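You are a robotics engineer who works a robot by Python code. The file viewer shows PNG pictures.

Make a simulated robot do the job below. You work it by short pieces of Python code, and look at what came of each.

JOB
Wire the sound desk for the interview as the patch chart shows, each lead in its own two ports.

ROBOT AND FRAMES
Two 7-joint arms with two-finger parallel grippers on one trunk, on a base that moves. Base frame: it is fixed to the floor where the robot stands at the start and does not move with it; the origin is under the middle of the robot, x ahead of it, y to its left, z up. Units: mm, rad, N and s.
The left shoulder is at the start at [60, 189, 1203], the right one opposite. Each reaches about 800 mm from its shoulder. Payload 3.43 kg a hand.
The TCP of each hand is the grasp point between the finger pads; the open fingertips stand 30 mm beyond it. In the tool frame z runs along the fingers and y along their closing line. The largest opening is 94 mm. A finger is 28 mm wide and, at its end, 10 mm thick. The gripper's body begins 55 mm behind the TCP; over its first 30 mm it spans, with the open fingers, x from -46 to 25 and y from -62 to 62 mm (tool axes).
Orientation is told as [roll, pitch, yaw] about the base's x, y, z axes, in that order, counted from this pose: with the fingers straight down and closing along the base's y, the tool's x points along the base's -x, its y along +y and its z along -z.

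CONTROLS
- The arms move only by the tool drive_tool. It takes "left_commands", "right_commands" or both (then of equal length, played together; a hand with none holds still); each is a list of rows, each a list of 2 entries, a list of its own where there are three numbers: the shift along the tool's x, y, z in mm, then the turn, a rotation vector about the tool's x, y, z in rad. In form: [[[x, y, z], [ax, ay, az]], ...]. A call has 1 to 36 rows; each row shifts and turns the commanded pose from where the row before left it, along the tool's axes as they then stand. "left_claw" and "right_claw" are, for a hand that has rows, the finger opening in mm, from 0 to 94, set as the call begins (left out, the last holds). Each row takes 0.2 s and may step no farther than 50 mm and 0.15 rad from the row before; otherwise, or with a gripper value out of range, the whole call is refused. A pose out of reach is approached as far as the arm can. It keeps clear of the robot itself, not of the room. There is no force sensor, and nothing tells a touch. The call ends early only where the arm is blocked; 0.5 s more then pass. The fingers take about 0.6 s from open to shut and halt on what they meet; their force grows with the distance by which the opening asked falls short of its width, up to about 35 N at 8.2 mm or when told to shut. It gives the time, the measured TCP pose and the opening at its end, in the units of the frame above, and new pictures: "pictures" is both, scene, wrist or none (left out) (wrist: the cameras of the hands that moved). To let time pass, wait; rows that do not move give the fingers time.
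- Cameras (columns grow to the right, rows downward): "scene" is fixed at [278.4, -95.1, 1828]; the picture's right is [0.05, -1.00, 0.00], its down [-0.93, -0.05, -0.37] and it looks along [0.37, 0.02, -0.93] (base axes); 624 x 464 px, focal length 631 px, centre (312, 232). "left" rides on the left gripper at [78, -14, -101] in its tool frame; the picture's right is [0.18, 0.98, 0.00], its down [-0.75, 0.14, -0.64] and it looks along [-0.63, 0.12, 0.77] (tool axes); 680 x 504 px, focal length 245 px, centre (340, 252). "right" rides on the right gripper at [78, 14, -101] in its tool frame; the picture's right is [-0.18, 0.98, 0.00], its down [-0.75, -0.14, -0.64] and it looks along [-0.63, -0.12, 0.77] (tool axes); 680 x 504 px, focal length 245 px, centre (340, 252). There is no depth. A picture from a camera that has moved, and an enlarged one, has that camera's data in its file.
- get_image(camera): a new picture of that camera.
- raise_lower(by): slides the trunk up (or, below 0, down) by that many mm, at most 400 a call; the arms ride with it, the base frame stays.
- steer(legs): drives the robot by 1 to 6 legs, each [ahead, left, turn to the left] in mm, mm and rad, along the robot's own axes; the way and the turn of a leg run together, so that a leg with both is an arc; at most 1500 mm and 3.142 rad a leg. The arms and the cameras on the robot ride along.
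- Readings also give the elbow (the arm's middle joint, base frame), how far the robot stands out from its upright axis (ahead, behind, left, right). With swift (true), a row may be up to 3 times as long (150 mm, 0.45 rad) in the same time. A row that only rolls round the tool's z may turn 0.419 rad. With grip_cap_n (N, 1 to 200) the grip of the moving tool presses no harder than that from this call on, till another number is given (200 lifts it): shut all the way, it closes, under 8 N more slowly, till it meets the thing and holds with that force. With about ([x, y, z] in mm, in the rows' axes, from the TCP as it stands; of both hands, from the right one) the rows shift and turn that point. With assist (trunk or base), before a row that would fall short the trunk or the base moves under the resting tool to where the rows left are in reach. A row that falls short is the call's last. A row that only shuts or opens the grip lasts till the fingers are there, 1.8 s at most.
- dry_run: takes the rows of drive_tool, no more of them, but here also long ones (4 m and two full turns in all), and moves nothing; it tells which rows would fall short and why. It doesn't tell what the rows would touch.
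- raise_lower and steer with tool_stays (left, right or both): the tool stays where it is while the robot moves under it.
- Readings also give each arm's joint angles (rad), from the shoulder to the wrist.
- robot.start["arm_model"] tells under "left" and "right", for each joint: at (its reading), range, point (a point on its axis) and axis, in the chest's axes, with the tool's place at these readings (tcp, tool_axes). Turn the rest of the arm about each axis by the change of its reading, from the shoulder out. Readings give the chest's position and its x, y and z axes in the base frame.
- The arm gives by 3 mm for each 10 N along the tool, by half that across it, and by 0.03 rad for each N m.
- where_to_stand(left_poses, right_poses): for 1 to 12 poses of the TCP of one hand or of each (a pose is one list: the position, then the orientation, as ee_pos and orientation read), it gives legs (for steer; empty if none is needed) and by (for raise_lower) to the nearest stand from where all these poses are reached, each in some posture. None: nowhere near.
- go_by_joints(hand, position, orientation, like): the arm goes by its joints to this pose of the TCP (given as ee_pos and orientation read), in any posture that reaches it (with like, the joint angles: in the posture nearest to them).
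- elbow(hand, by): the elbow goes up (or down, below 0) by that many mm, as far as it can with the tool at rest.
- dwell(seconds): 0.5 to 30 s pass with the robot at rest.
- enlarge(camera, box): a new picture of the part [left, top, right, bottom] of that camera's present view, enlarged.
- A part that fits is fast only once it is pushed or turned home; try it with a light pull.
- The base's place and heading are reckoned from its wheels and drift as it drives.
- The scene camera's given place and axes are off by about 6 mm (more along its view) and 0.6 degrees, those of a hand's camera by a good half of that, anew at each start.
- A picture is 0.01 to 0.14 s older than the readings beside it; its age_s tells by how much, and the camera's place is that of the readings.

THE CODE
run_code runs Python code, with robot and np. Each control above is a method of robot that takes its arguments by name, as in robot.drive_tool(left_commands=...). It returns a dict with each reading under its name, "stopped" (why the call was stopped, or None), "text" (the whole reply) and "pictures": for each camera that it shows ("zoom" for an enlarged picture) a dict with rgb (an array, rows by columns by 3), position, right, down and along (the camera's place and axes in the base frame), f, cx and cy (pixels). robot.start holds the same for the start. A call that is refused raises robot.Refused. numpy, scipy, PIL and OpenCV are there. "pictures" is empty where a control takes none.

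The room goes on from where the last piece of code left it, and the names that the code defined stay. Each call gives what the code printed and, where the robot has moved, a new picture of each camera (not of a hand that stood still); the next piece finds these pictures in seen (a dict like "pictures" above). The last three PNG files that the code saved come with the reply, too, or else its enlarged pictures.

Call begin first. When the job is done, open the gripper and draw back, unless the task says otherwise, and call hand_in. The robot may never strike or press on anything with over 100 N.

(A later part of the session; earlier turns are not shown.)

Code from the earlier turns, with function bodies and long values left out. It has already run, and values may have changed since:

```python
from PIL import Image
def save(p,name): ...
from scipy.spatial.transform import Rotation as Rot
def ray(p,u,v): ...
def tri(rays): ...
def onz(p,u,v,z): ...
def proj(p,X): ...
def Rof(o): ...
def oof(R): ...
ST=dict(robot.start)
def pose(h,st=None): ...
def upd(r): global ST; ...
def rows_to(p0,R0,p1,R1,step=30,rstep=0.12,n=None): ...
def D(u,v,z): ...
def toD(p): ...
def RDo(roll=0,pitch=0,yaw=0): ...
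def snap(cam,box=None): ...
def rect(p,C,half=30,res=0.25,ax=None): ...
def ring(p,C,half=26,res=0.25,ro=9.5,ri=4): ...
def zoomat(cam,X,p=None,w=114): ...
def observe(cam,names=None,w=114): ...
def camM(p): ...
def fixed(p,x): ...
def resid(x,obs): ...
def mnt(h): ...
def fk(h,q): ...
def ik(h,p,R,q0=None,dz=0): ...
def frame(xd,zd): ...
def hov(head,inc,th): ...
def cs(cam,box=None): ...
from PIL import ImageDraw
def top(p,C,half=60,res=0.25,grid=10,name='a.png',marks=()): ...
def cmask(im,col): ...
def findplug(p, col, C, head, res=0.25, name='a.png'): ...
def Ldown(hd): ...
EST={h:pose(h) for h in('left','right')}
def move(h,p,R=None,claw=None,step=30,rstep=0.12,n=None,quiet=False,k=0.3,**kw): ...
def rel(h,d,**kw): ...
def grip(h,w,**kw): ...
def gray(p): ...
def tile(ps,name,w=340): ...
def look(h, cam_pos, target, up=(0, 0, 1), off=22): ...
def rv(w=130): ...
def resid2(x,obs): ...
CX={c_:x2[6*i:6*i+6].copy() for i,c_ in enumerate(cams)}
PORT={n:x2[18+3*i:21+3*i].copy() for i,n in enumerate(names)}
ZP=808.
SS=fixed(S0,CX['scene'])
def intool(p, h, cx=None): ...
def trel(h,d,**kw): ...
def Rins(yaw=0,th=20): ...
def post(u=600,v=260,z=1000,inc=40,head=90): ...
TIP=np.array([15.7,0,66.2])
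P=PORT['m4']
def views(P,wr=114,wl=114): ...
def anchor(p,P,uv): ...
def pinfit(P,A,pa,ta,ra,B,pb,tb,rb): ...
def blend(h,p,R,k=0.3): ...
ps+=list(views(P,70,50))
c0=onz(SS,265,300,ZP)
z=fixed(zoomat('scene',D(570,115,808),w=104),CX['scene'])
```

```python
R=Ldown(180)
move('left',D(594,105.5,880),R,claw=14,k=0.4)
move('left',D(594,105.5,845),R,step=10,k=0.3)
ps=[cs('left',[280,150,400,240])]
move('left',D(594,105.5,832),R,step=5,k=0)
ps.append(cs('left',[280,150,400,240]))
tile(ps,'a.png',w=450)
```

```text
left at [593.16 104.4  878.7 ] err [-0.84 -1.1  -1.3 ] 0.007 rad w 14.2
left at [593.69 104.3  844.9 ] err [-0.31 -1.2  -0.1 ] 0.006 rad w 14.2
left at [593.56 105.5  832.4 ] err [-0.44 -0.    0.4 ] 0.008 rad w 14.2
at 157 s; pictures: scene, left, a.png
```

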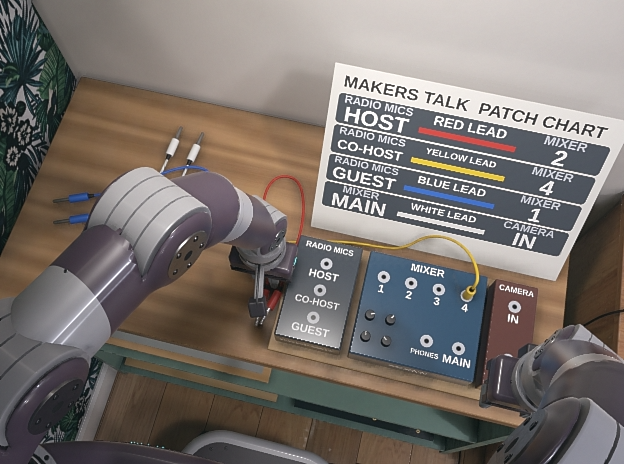

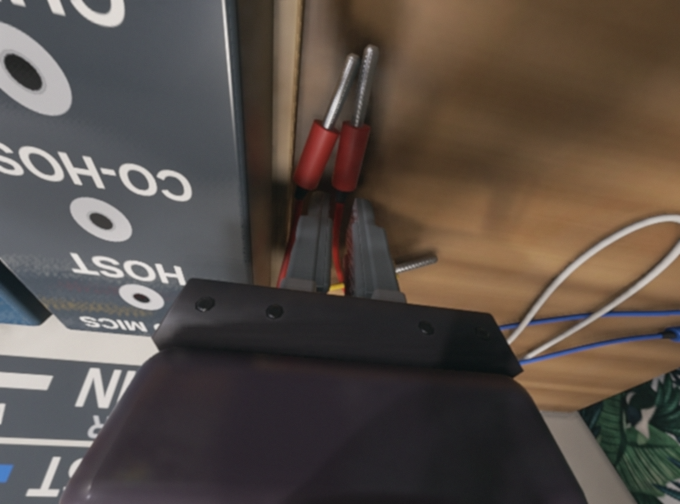

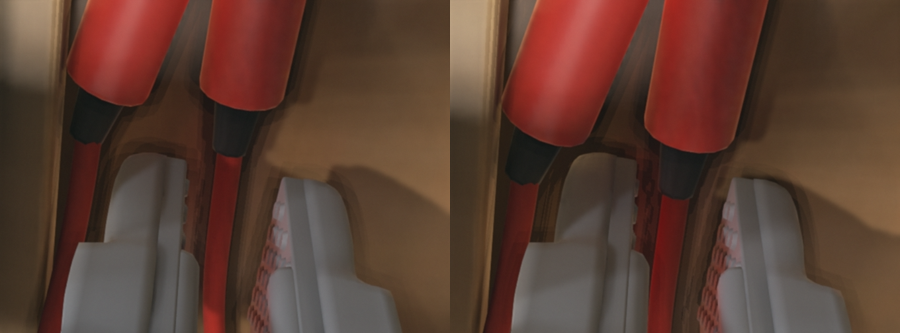

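```python
grip('left',0,grip_cap_n=10)
move('left',D(572,160,834),Ldown(155),step=6,rstep=0.05,k=0.1)
grip('left',22)
rel('left',[0,0,50],step=12,quiet=True)
c0=D(559,87,ZP)
move('left',D(575,100,925),Ldown(166),claw=50)
z=fixed(zoomat('left',c0+D(-10,0,0),w=200),CX['left']);c,hd=findplug(z,'red',c0,166,name='a.png')
```

```text
left width 5.3
left at [571.64 160.14 834.5 ] err [-0.36  0.14  0.5 ] 0.006 rad w 5.3
left width 21.3
left at [576.27 101.15 924.9 ] err [ 1.27  1.15 -0.1 ] 0.002 rad w 50.5
red centre [557.66  90.61 808.  ] head 170.7 size [12.52 30.91]
at 165 s; pictures: scene, left, a.png
```

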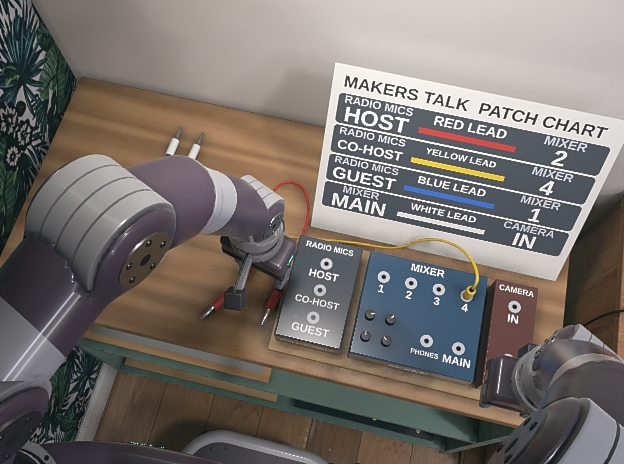

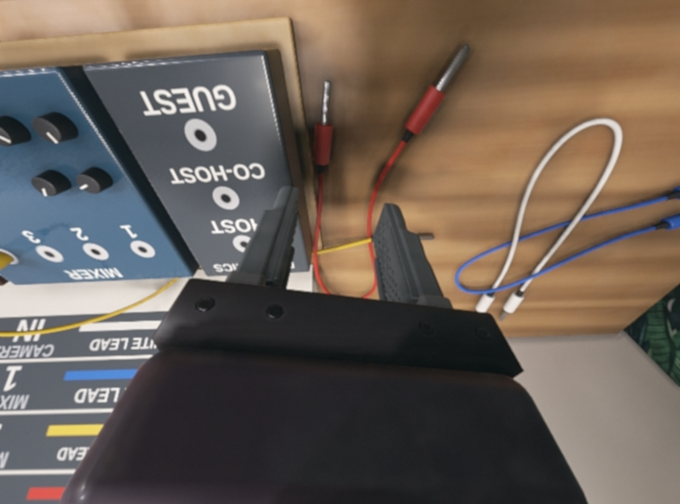

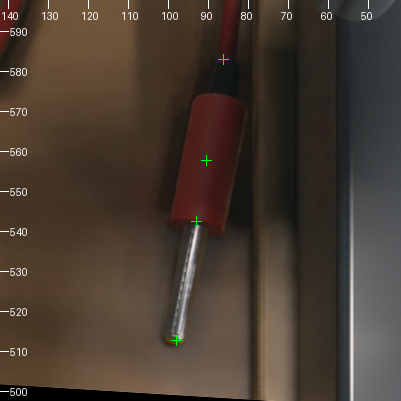

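```python
def descend(c,hd,w=20,side=0.,along=35.):
    R=Ldown(hd);g=c+R[:,0]*along+R[:,1]*side
    move('left',[g[0],g[1],880],R,claw=w,k=0.4,quiet=True)
    move('left',[g[0],g[1],858],R,step=12,k=0.3,quiet=True)
    move('left',[g[0],g[1],844],R,step=8,k=0.25,quiet=True)
    return g,R
def pinch(g,R):
    move('left',[g[0],g[1],830.3],R,step=4,k=0)
    p=cs('left',[280,170,400,260])
    grip('left',0,grip_cap_n=15);grip('left',0,grip_cap_n=30)
    rel('left',[0,0,8],step=2,k=0,quiet=True);rel('left',[0,0,22],step=4,k=0.1)
    return p
print(toD(Ldown(hd)[:,1]))
g,R=descend(c,hd,w=14,side=2)
ps=[cs('left',[280,150,400,240])]
ps.append(pinch(g,R));ps.append(cs('left',[280,170,400,260]))
tile(ps,'a.png')
```

```text
[0.16 0.99 0.  ]
left at [529.87  90.91 889.8 ] err [ 6.42 -7.34  9.8 ] 0.047 rad w 22.7
left at [516.22 107.83 849.7 ] err [-7.22  9.58 -8.3 ] 0.044 rad w 14.6
left at [522.46  97.12 828.6 ] err [-0.99 -1.13 -1.7 ] 0.004 rad w 14.6
left width 5.0
left width 4.7
left at [522.97  97.63 861.2 ] err [-0.47 -0.62  0.9 ] 0.005 rad w 4.7
at 175 s; pictures: scene, left, a.png
```

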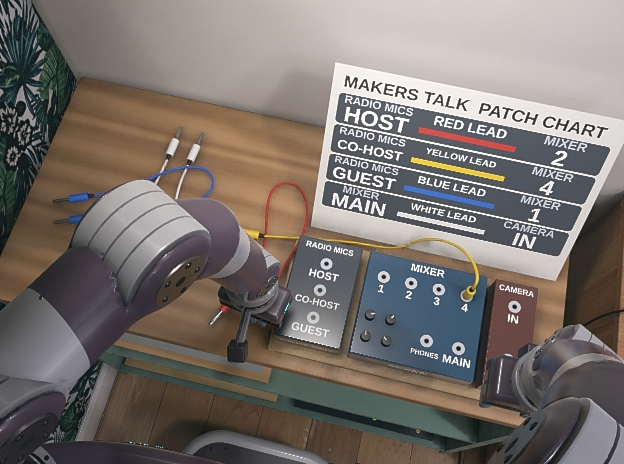

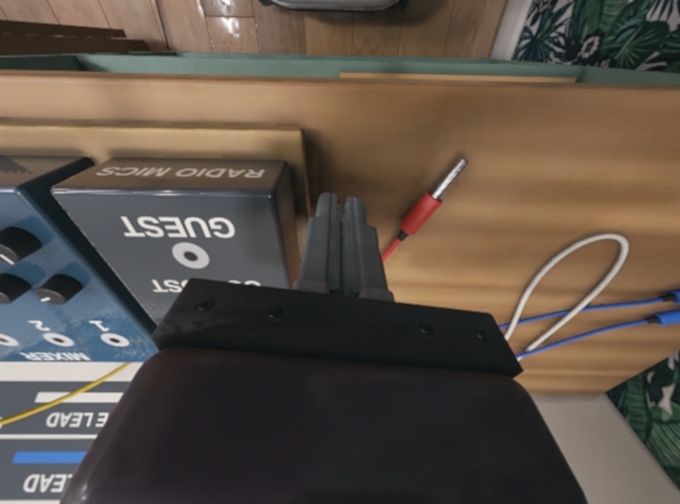

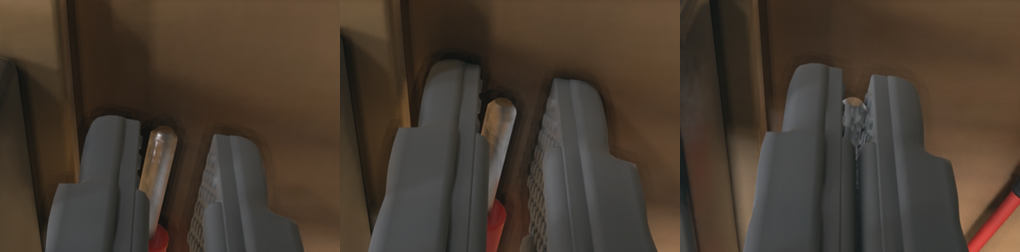

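```python
def setgrip(h,w):
    for i in range(4):
        upd(robot.drive_tool(**{h+'_commands':[[[0,0,0],[0,0,0]]],h+'_claw':w},grip_cap_n=200))
        if abs(ST[h+'_width']-w)<1.6: break
    else: raise RuntimeError('width %s'%ST[h+'_width'])
def descend(c,hd,w=20,side=0.,along=35.,ztop=915):
    R=Ldown(hd);g=c+R[:,0]*along+R[:,1]*side
    setgrip('left',w)
    move('left',[g[0],g[1],ztop],R,k=0.4,quiet=True)
    move('left',[g[0],g[1],862],R,step=14,k=0.3,quiet=True)
    move('left',[g[0],g[1],845],R,step=8,k=0.25,quiet=True)
    return g,R
def present(c,head=100,inc=25):
    a,RL,RR=hov(head,inc,20)
    pl=c+a*33-RL[:,2]*24;pr=c-RR[:,2]*23
    move('left',pl,RL,step=6,rstep=0.05)
    return pr,RR
def bring(pr,RR,via=True,zv=1040):
    setgrip('right',40)
    if via: move('right',D(480,-80,zv),RDo(15,0,20),quiet=True,k=0.5)
    move('right',pr-RR[:,2]*110,RR,quiet=True,k=0.5)
    move('right',pr-RR[:,2]*55,RR,step=15,k=0.4)
def lookheld():
    tl,Rl=EST['left'];cc=tl+Rl@[-33,0,24]
    A=fixed(zoomat('right',cc,w=114),CX['right']);B=fixed(zoomat('scene',cc,w=104),CX['scene'])
    ims=[]
    for p in (A,B):
        I=Image.fromarray(p['rgb'].astype(np.uint8));d=ImageDraw.Draw(I)
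        for s in (-17,-49,-59):
            u,v=proj(p,tl+Rl@[s,0,24]);d.line([(u-6,v),(u+6,v)],fill='lime');d.line([(u,v-6),(u,v+6)],fill='lime')
        ims.append(I)
    ims[0].save('a.png');ims[1].save('b.png');return A,B
rel('left',[5,25,40],step=6,quiet=True)
pr,RR=present(D(570,185,935));bring(pr,RR)
A,B=lookheld()
```

```text
left at [562.19 224.11 941.9 ] err [-0.85 -0.33 -0.9 ] 0.004 rad w 4.7
right at [581.03 129.36 989.3 ] err [ 1.45 -1.32 -0.85] 0.004 rad w 39.4
at 191 s; pictures: scene, right, left, a.png, b.png
```

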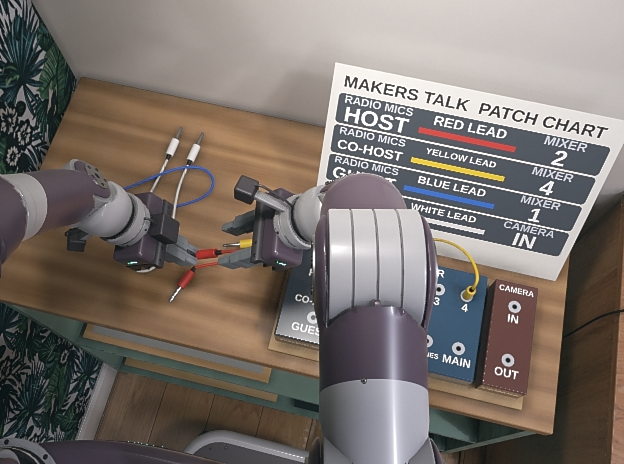

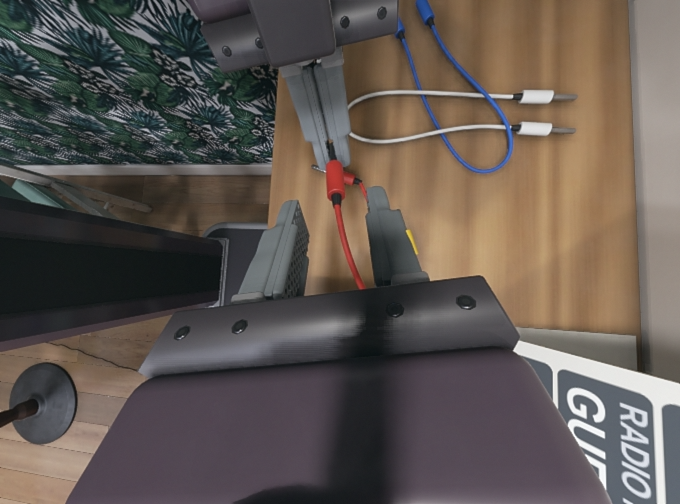

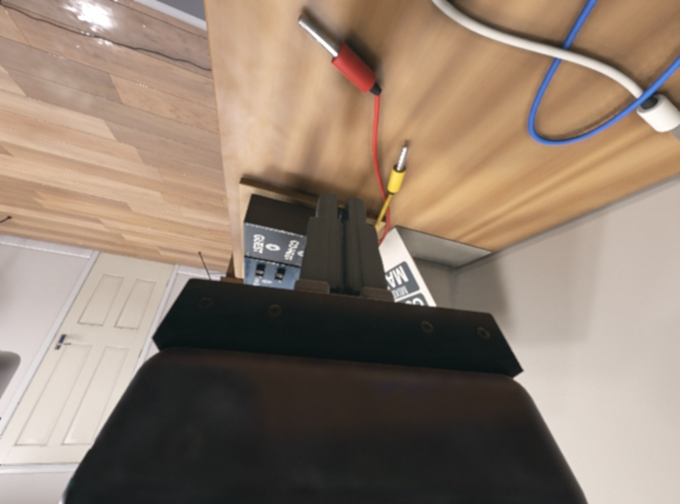

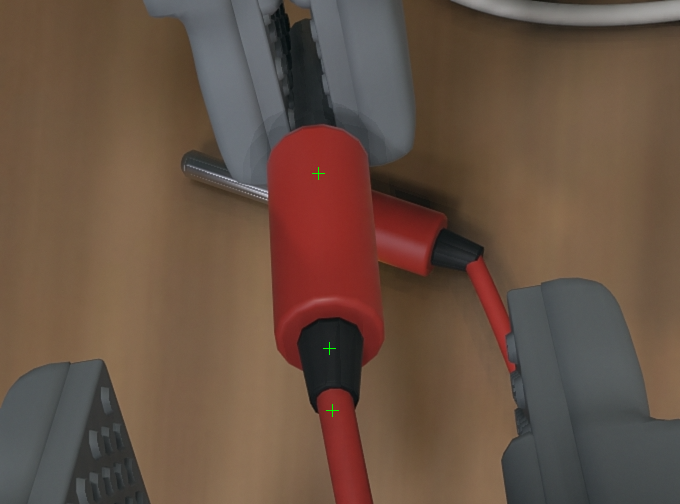

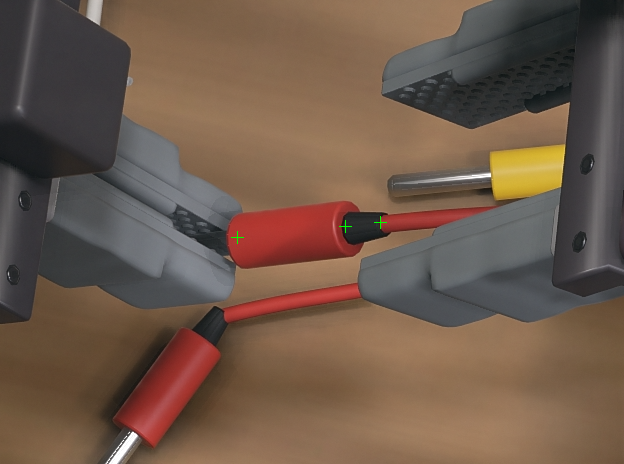

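```python
def take(A,uv=None,corr=(0,0,0)):
    tl,Rl=EST['left'];cc=tl+Rl@(np.array([-33,0,24])+corr);tr,Rr=EST['right']
    d=Rr.T@(cc-tr)-[0,0,23.7];print('advance',d)
    setgrip('right',34)
    trel('right',d,step=10,k=0.2)
    ps=[cs('right',[270,150,410,255])]
    grip('right',0,grip_cap_n=200)
    ps+=[cs('right',[270,150,410,255])]
    assert 11<ST['right_width']<14.5
    return ps
def letgo():
    setgrip('left',30);trel('left',[25,0,-40],step=15,quiet=True)
ps=take(A,corr=(-0.5,0,0));letgo()
p,R=post(600,380,1000);move('left',p,R,claw=94,quiet=True)
R=Rins(45);move('right',D(615,60,935)-R@TIP,R,step=12,rstep=0.07)
tile(ps,'a.png')
```

```text
advance [ 0.36 -0.75 54.22]
right at [572.1  168.38 952.5 ] err [-0.64  0.4   0.82] 0.003 rad w 33.6
right width 12.5
right at [ 609.27   55.57 1003.6 ] err [-0.15  1.14  1.02] 0.006 rad w 12.5
at 205 s; pictures: scene, right, left, a.png
```

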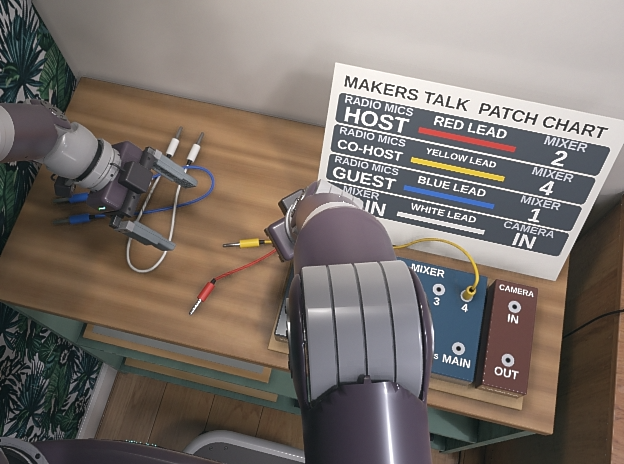

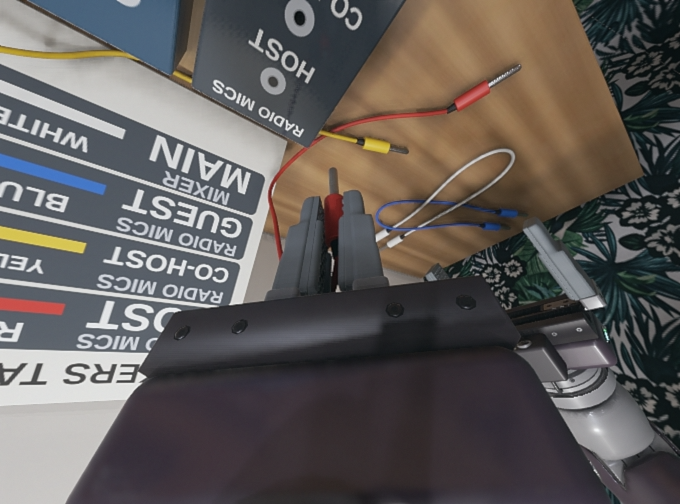

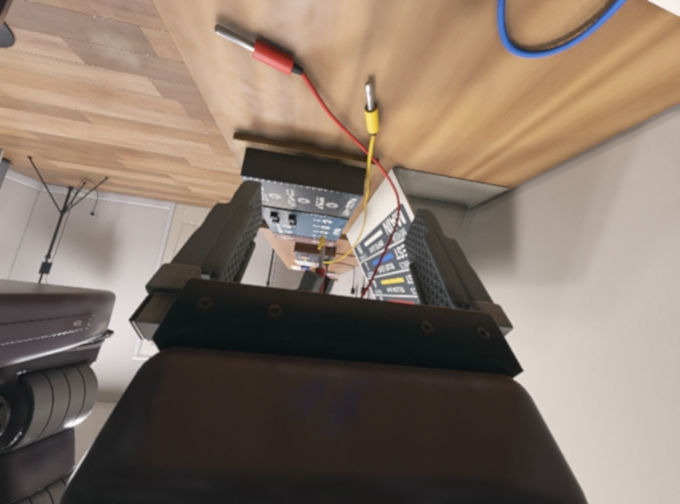

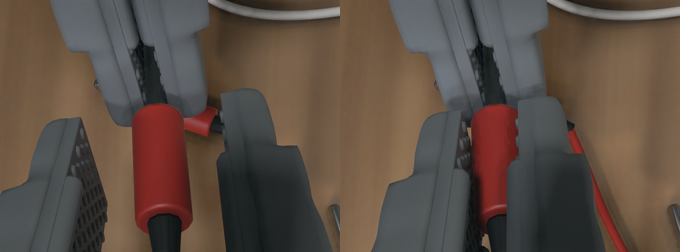

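```python
TIP=np.array([16,0,67.5])
R=Rins(0);P=PORT['m2']
move('right',P+[0,0,60]-R@TIP,R,step=12,rstep=0.07)
move('right',P+[0,0,11]-R@TIP,R,step=10)
p,Rp=post(620,240,990);move('left',p,Rp,quiet=True)
A,B=views(P);save(A,'a.png');save(B,'b.png');print(proj(A,P),proj(B,P))
```

```text
right at [ 614.64 -122.22  984.8 ] err [ 0.39  0.71 -0.13] 0.001 rad w 12.5
right at [ 613.86 -121.86  933.  ] err [-0.39  1.07 -2.93] 0.003 rad w 12.5
[313.22 187.57] [335.1  207.66]
at 212 s; pictures: scene, right, left, a.png, b.png
```

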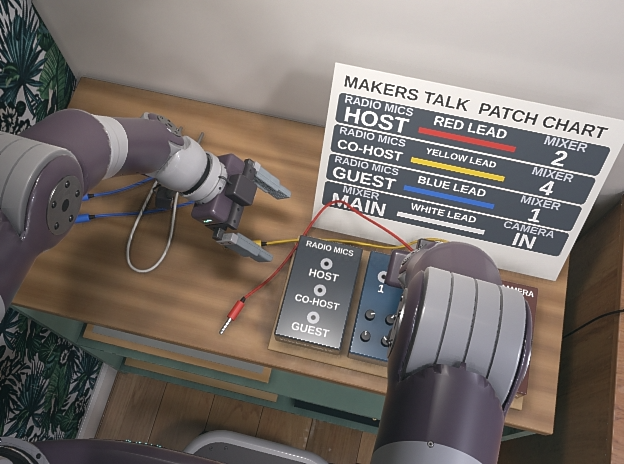

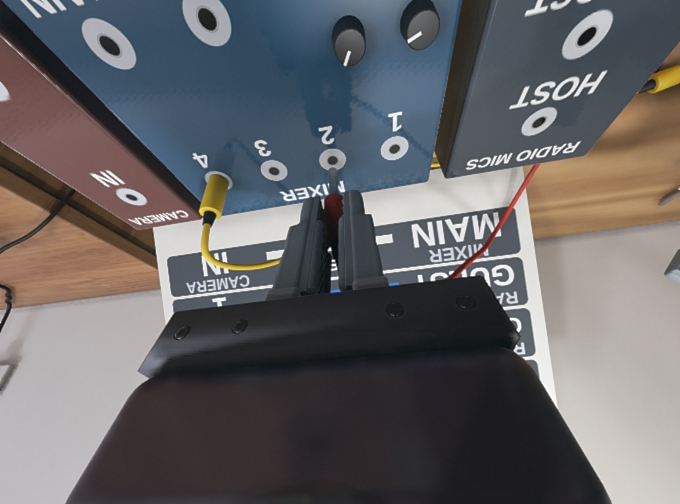

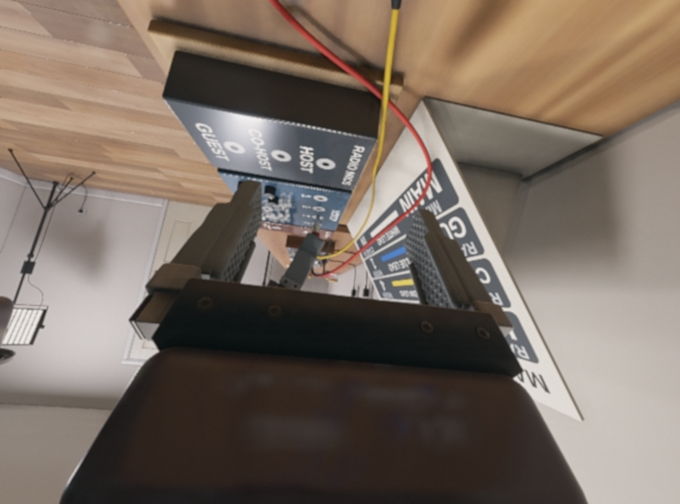

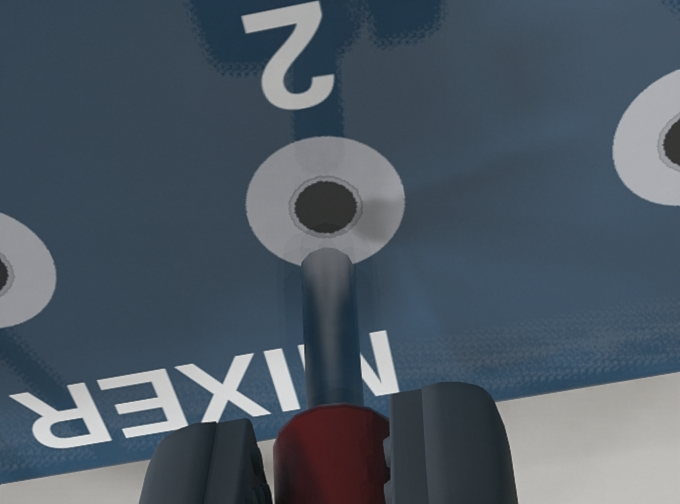

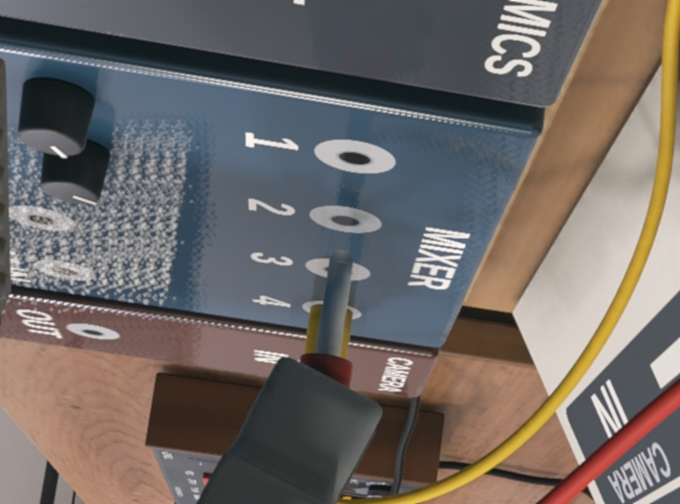

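```python
d,ax=pinfit(P,A,(325.5,206.5),(326.5,273),(334,400),B,(345.5,219.5),(340.5,263),(329,350))
move('right',EST['right'][0]-d+[0,0,5],step=4,k=0)
A,B=views(P,70,60);tile([A,B],'a.png',w=450)
```

```text
tip ball rel port [ 0.07 -0.36 11.78] [0.19, 0.19] axis [  -0.08   -0.18 -100.  ]
right at [ 614.37 -121.86  928.6 ] err [0.3  0.38 0.33] 0.002 rad w 12.5
at 213 s; pictures: scene, right, a.png
```

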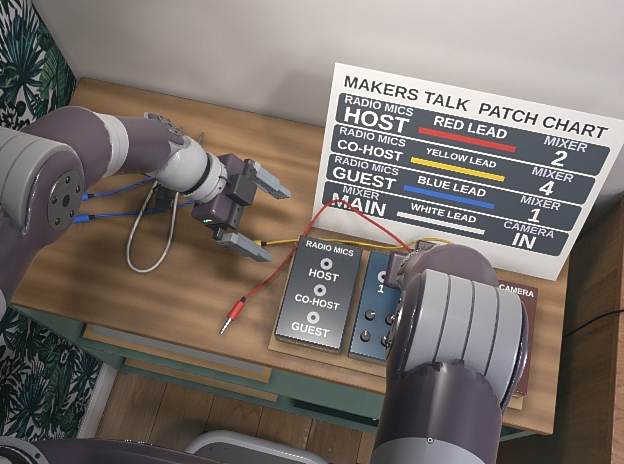

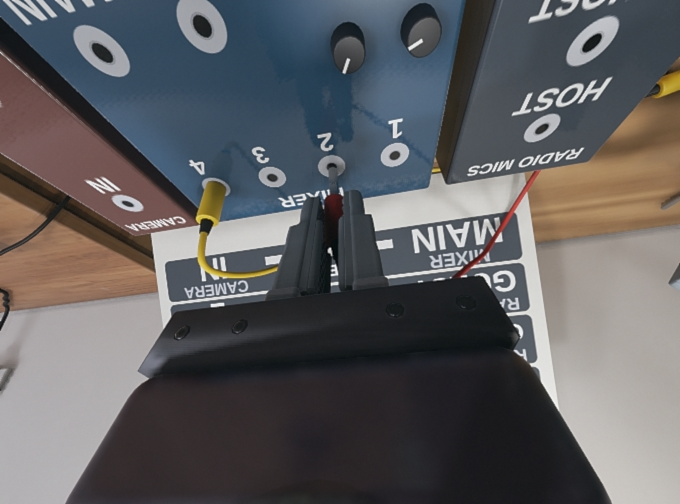

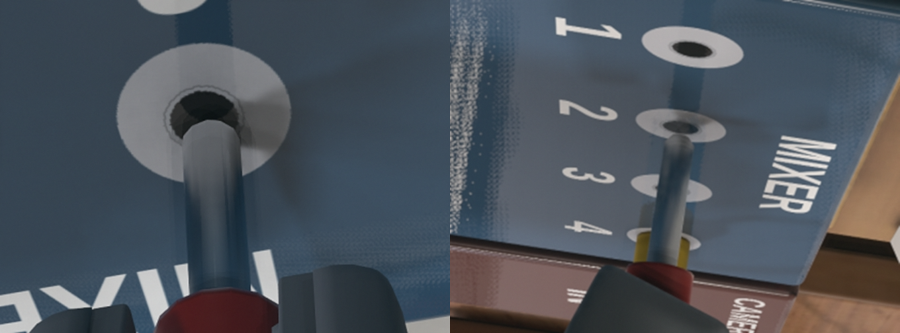

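```python
def push(P,vw=None):
    vw=vw or (lambda: list(views(P,70,50)))
    z0=EST['right'][0][2]
    def lag(): return pose('right')[0][2]-EST['right'][0][2]
    rel('right',[0,0,-8],step=2.5,k=0,quiet=True);print('lag %.1f'%lag())
    if lag()>3.3: tile(vw(),'a.png',w=450);raise RuntimeError('balks at the mouth')
    rel('right',[0,0,-16],step=3,k=0,quiet=True);print('lag %.1f'%lag())
    if lag()>6.5: tile(vw(),'a.png',w=450);raise RuntimeError('balks half way')
    rel('right',[0,0,-11],step=3,k=0,quiet=True)
    for i in range(5):
        rel('right',[0,0,-2],step=1.5,k=0,quiet=True)
        if lag()>6.8: break
    zs=pose('right')[0][2];print('travel %.1f lag %.1f'%(z0-zs,lag()))
    ps=vw();L=lag()
    rel('right',[0,0,L+1.3],step=3,k=0,quiet=True);print('after pull moved %.1f'%(pose('right')[0][2]-zs))
    rel('right',[0,0,-6.5],step=2.5,k=0,quiet=True);rel('right',[0,0,4.8],step=3,k=0,quiet=True)
    print('final %.1f'%(pose('right')[0][2]-zs))
    return ps
ps=push(P);tile(ps,'a.png',w=450)
```

```text
lag 0.2
right at [ 614.47 -122.35  907.4 ] err [ 0.4  -0.11  3.13] 0.007 rad w 12.5
lag 3.1
right at [ 614.84 -122.18  897.9 ] err [0.77 0.07 4.63] 0.007 rad w 12.5
right at [ 614.89 -122.99  895.1 ] err [ 0.82 -0.74  3.83] 0.004 rad w 12.5
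right at [ 614.91 -123.08  895.1 ] err [ 0.84 -0.84  5.83] 0.004 rad w 12.5
right at [ 614.89 -122.99  895.1 ] err [ 0.82 -0.74  7.83] 0.004 rad w 12.5
travel 33.2 lag 7.8
after pull moved 0.1
right at [ 614.99 -122.97  895.1 ] err [ 0.92 -0.72  5.2 ] 0.003 rad w 12.5
final 0.1
at 221 s; pictures: scene, right, a.png
```

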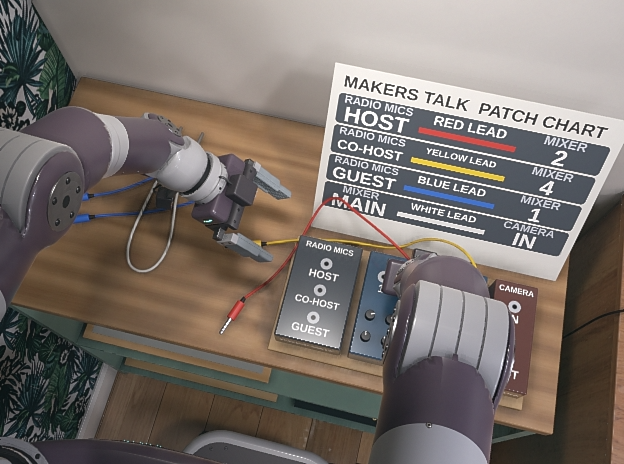

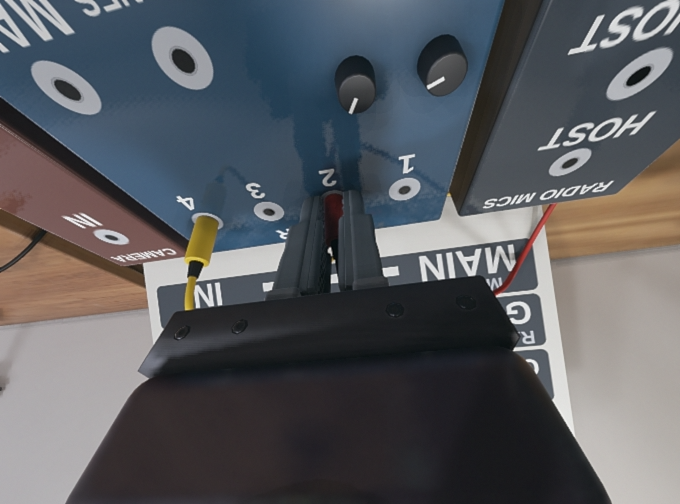

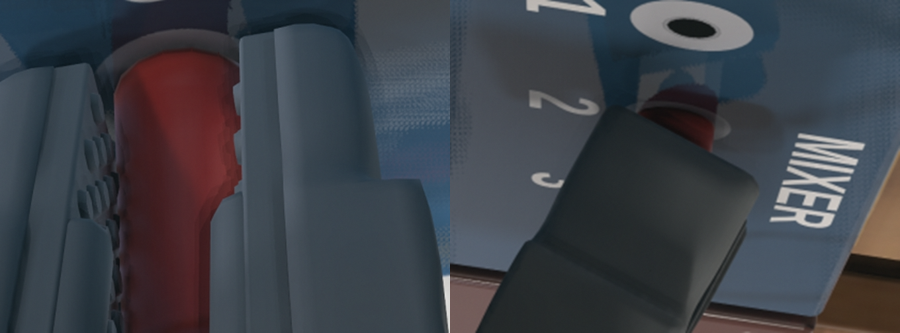

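```python
def release(P,vw=None):
    vw=vw or (lambda: list(views(P,70,50)))
    setgrip('right',26);trel('right',[8,0,-35],step=8,k=0.5,quiet=True);ps=vw()
    d=EST['right'][1]@np.array([30,0,-50.]);move('right',EST['right'][0]+d+[0,0,25],step=20,quiet=True)
    return ps
ps=release(P);tile(ps,'a.png',w=450)
move('right',D(450,-250,1030),RDo(0,0,0),claw=40,quiet=True)
move('left',D(560,280,1000),RDo(0,0,-60),quiet=True)
save(snap('scene',[200,170,420,335]),'b.png')
```

```text
at 229 s; pictures: scene, right, left, a.png, b.png
```

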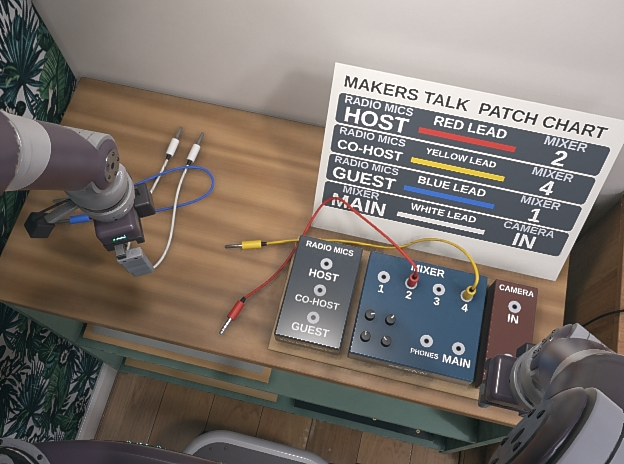

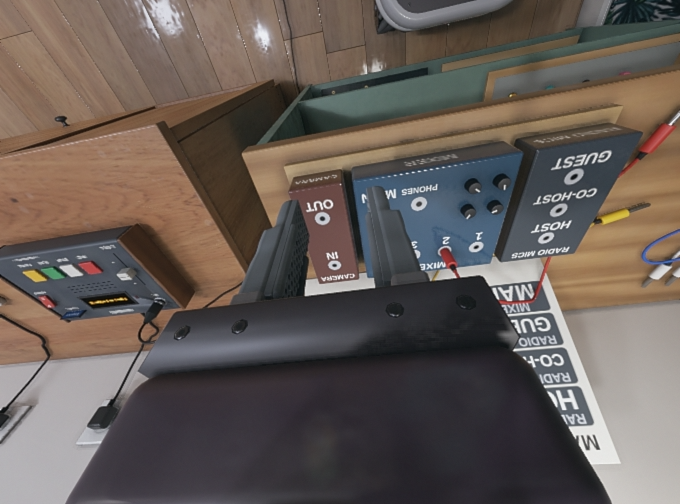

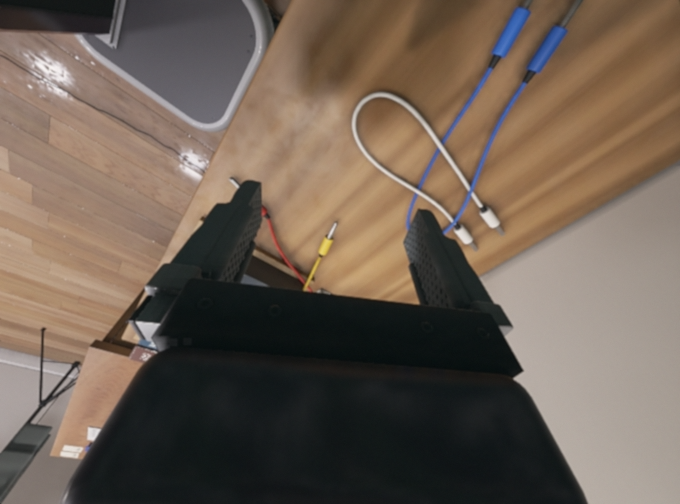

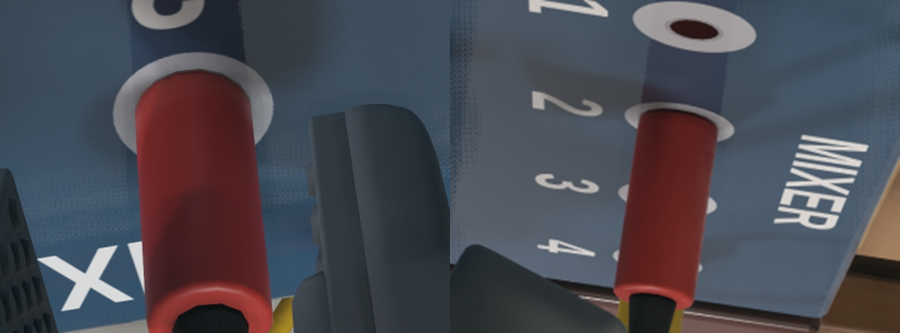

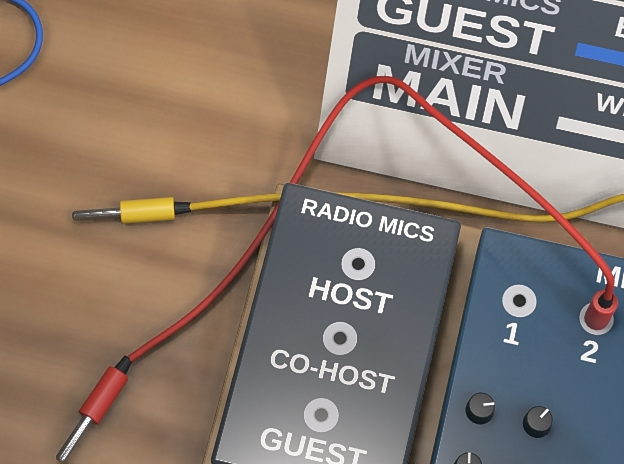

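```python
c0=onz(SS,252,244.5,ZP);print(toD(c0))
def inspect(c0,hd,col,h=115,back=15,w=200):
    R=Ldown(hd);move('left',c0-R[:,0]*back+[0,0,h],R,quiet=True,k=0.5)
    z=fixed(zoomat('left',c0+R[:,0]*10,w=w),CX['left']);return findplug(z,col,c0,hd,name='a.png')
setgrip('left',40)
c,hd=inspect(c0,103,'yellow',h=125,back=0)
```

```text
[642.47 147.41 808.  ]
yellow centre [646.18 147.47 808.  ] head 108.4 size [13.59 31.86]
at 232 s; pictures: scene, left, a.png
```

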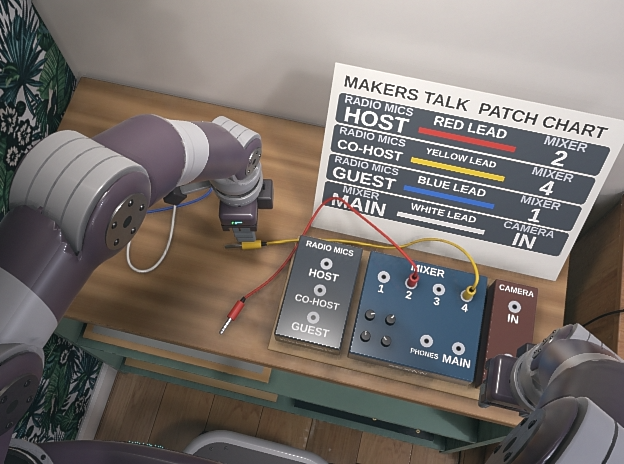

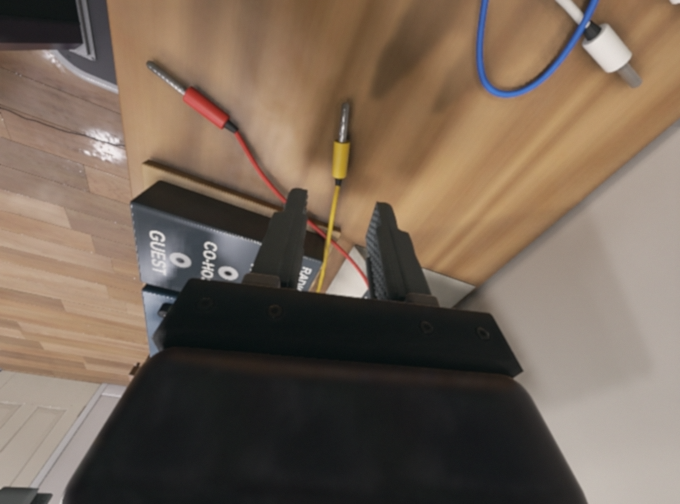

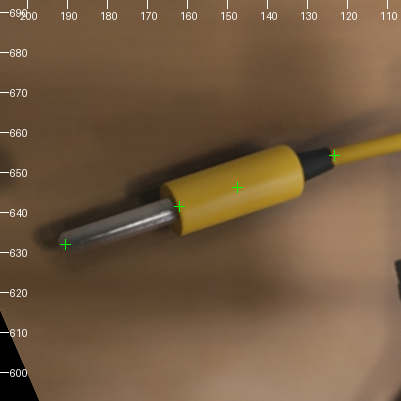

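```python
g,R=descend(c,107.5,w=22,ztop=900)
ps=[cs('left',[280,150,400,240])]
ps.append(pinch(g,R));ps.append(cs('left',[280,170,400,260]))
tile(ps,'a.png')
```

```text
left at [636.08 180.38 830.7 ] err [ 0.43 -0.47  0.4 ] 0.004 rad w 22.1
left width 5.3
left width 4.8
left at [635.49 179.75 860.6 ] err [-0.16 -1.1   0.3 ] 0.003 rad w 4.8
at 242 s; pictures: scene, left, a.png
```

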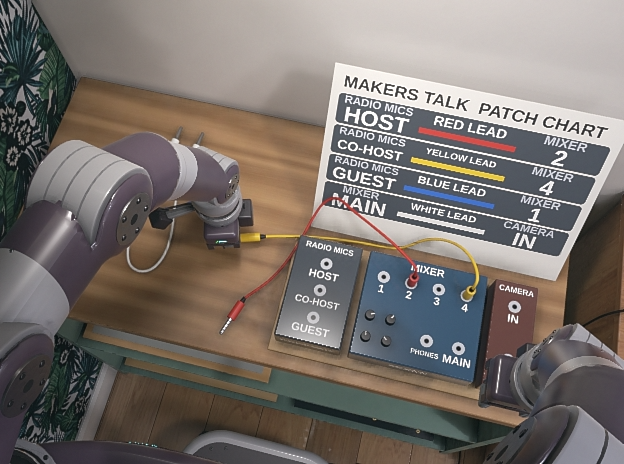

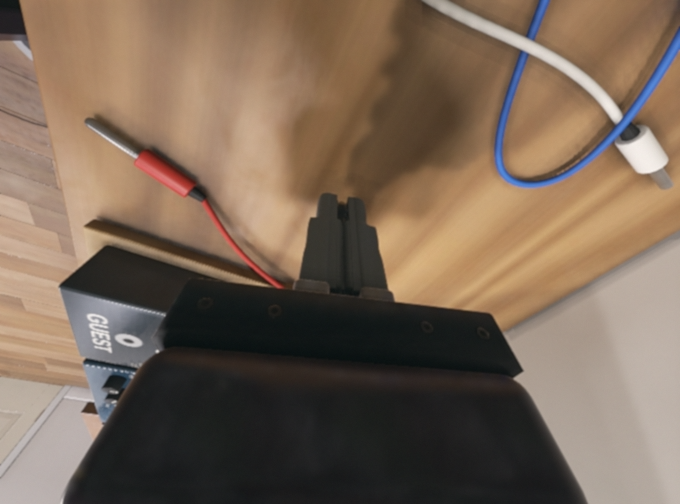

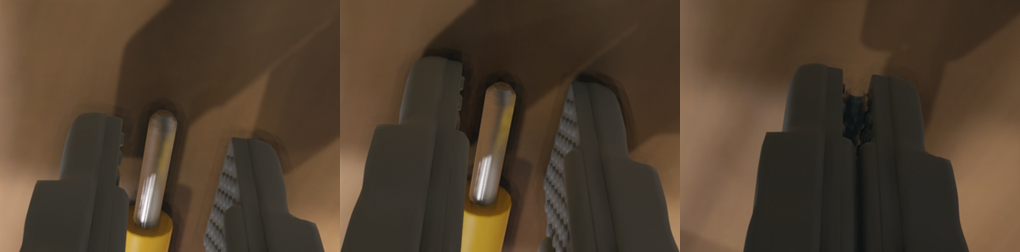

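```python
rel('left',[0,-5,40],step=6,quiet=True)
pr,RR=present(D(590,150,935));print(ik('right',pr-RR[:,2]*110,RR))
bring(pr,RR,zv=1070)
A,B=lookheld()
```

```text
left at [583.29 189.57 943.  ] err [0.25 0.13 0.2 ] 0.003 rad w 4.8
(array([-0.06,  0.95, -0.21,  1.89,  1.03,  0.94,  0.64]), np.float64(4.298193413179713))
right at [ 571.7    22.17 1037.6 ] err [-34.63 -35.21   8.55] 0.476 rad w 39.6
right at [600.48  94.4  990.2 ] err [ 0.9  -1.28  0.05] 0.006 rad w 39.6
at 254 s; pictures: scene, right, left, a.png, b.png
```

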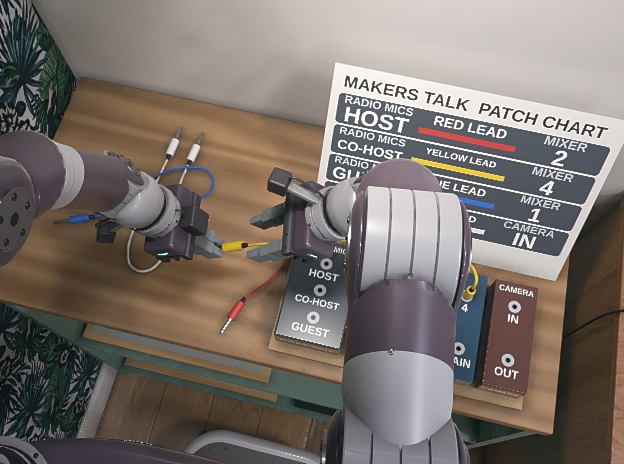

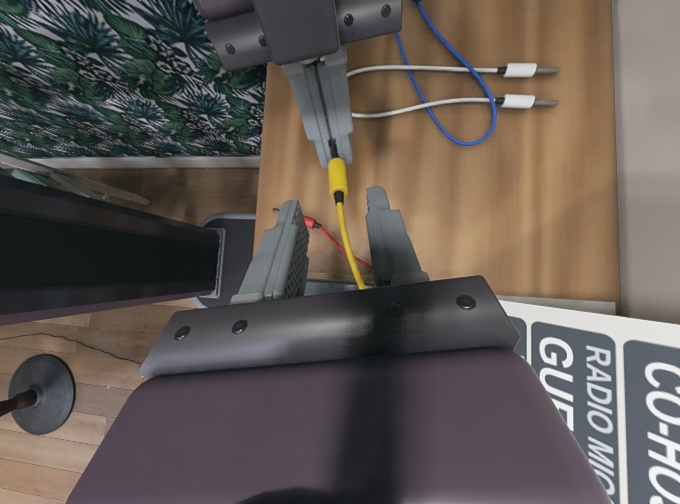

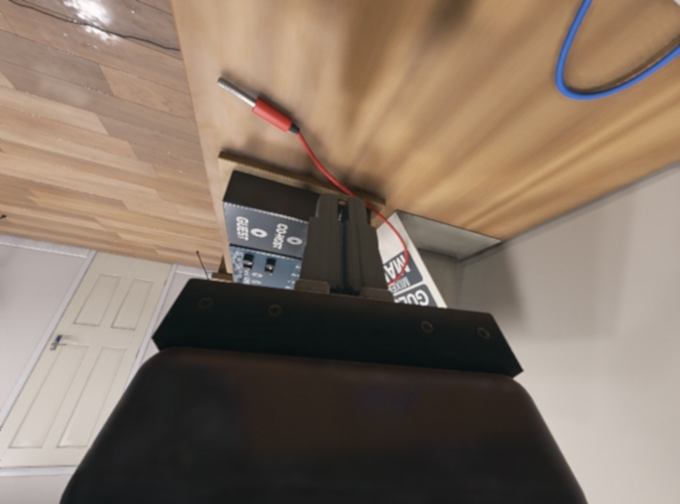

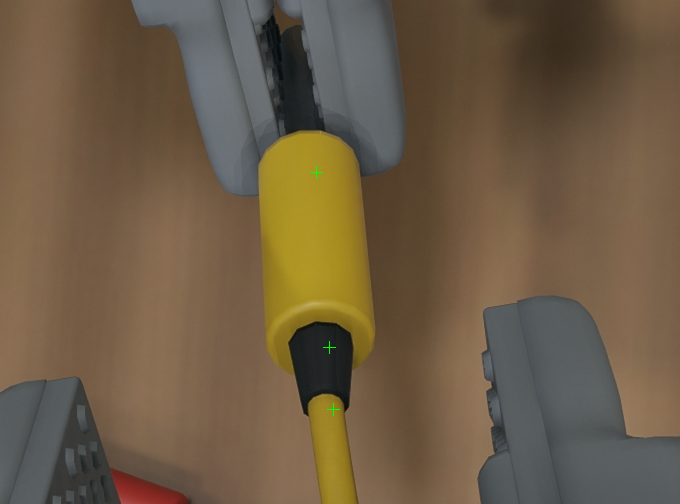

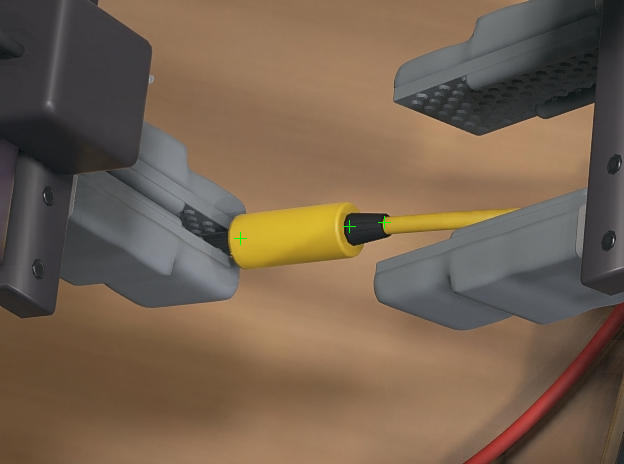

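```python
_move=move
def move(h,p,R=None,**kw):
    r=_move(h,p,R,**kw);p1,R1=pose(h)
    if np.linalg.norm(p1-np.array(p,float))>12 or (R is not None and np.linalg.norm(Rot.from_matrix(R1.T@R).as_rotvec())>0.1):
        EST[h]=pose(h);print(r['text'][:300]);raise RuntimeError('fell short')
    return r
ps=take(A,corr=(-1.0,0.8,0));letgo()
p,R=post(590,360,1000);move('left',p,R,claw=94,quiet=True)
R=Rins(40);move('right',D(585,60,930)-R@TIP,R,step=12,rstep=0.07)
R=Rins(-15);P=PORT['cohost']
move('right',P+[0,0,50]-R@TIP,R,step=12,rstep=0.07)
move('right',P+[0,0,12]-R@TIP,R,step=10)
A,B=views(P);save(A,'a.png');save(B,'b.png');print(proj(A,P),proj(B,P))
```

```text
advance [ 0.19  0.75 53.73]
right at [593.73 132.11 952.  ] err [-0.25 -0.69 -0.28] 0.006 rad w 33.7
right width 12.5
right at [577.75  54.8  999.5 ] err [-1.08 -0.03  0.6 ] 0.004 rad w 12.5
right at [570.31  14.06 975.7 ] err [ 0.66 -1.74  0.68] 0.005 rad w 12.5
right at [569.81  16.1  936.9 ] err [ 0.16  0.31 -0.12] 0.008 rad w 12.5
[317.75 191.84] [332.83 209.25]
at 273 s; pictures: scene, right, left, a.png, b.png
```

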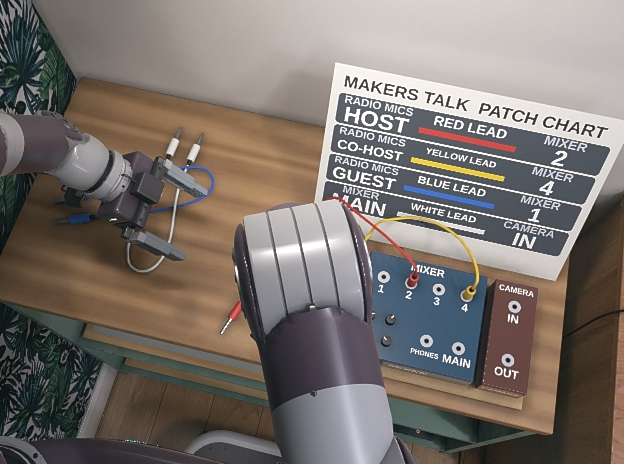

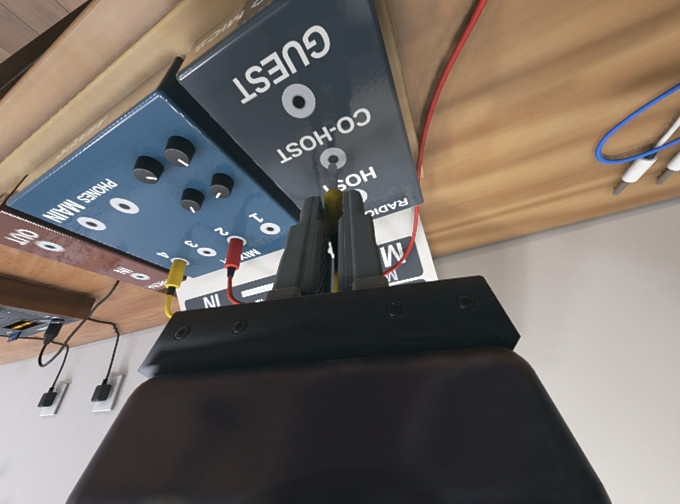

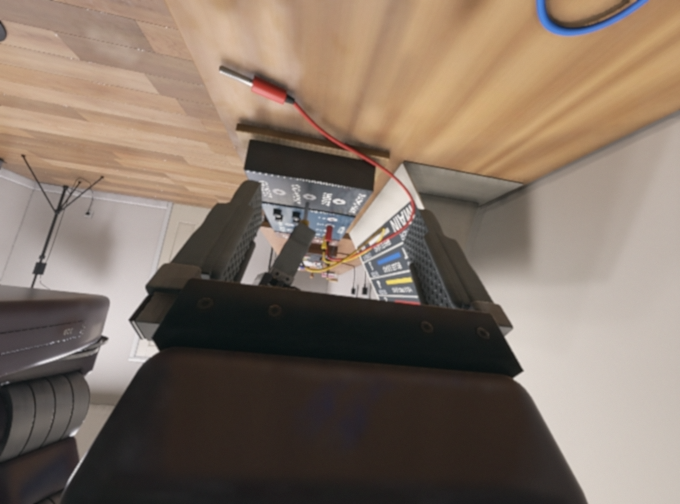

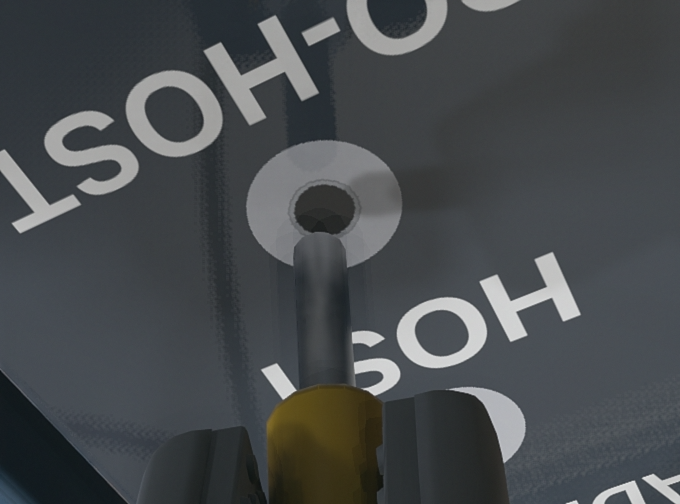

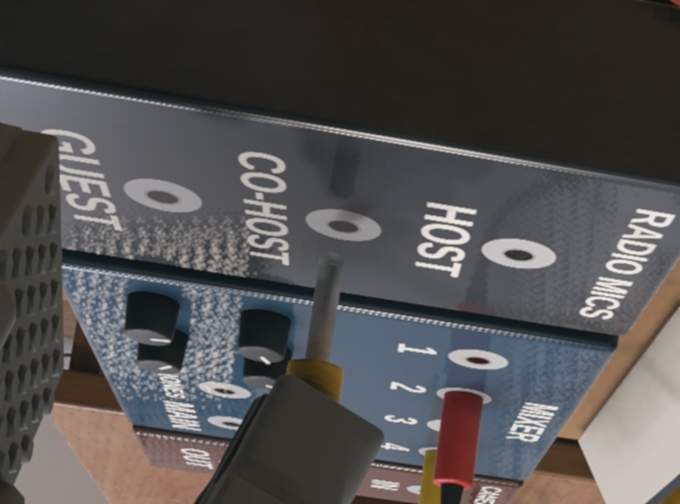

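```python
d,ax=pinfit(P,A,(324.5,208.5),(319.5,257),(327,382),B,(343,226),(329.5,266),(317,358))
move('right',EST['right'][0]-d+[0,0,5],step=4,k=0)
A,B=views(P,70,60);tile([A,B],'a.png',w=450)
```

```text
tip ball rel port [-1.97 -0.18 10.9 ] [0.01, 0.01] axis [  -0.3   -0.  -100. ]
right at [570.1   15.65 931.  ] err [-1.57 -0.42 -0.08] 0.005 rad w 12.5
at 273 s; pictures: scene, right, a.png
```

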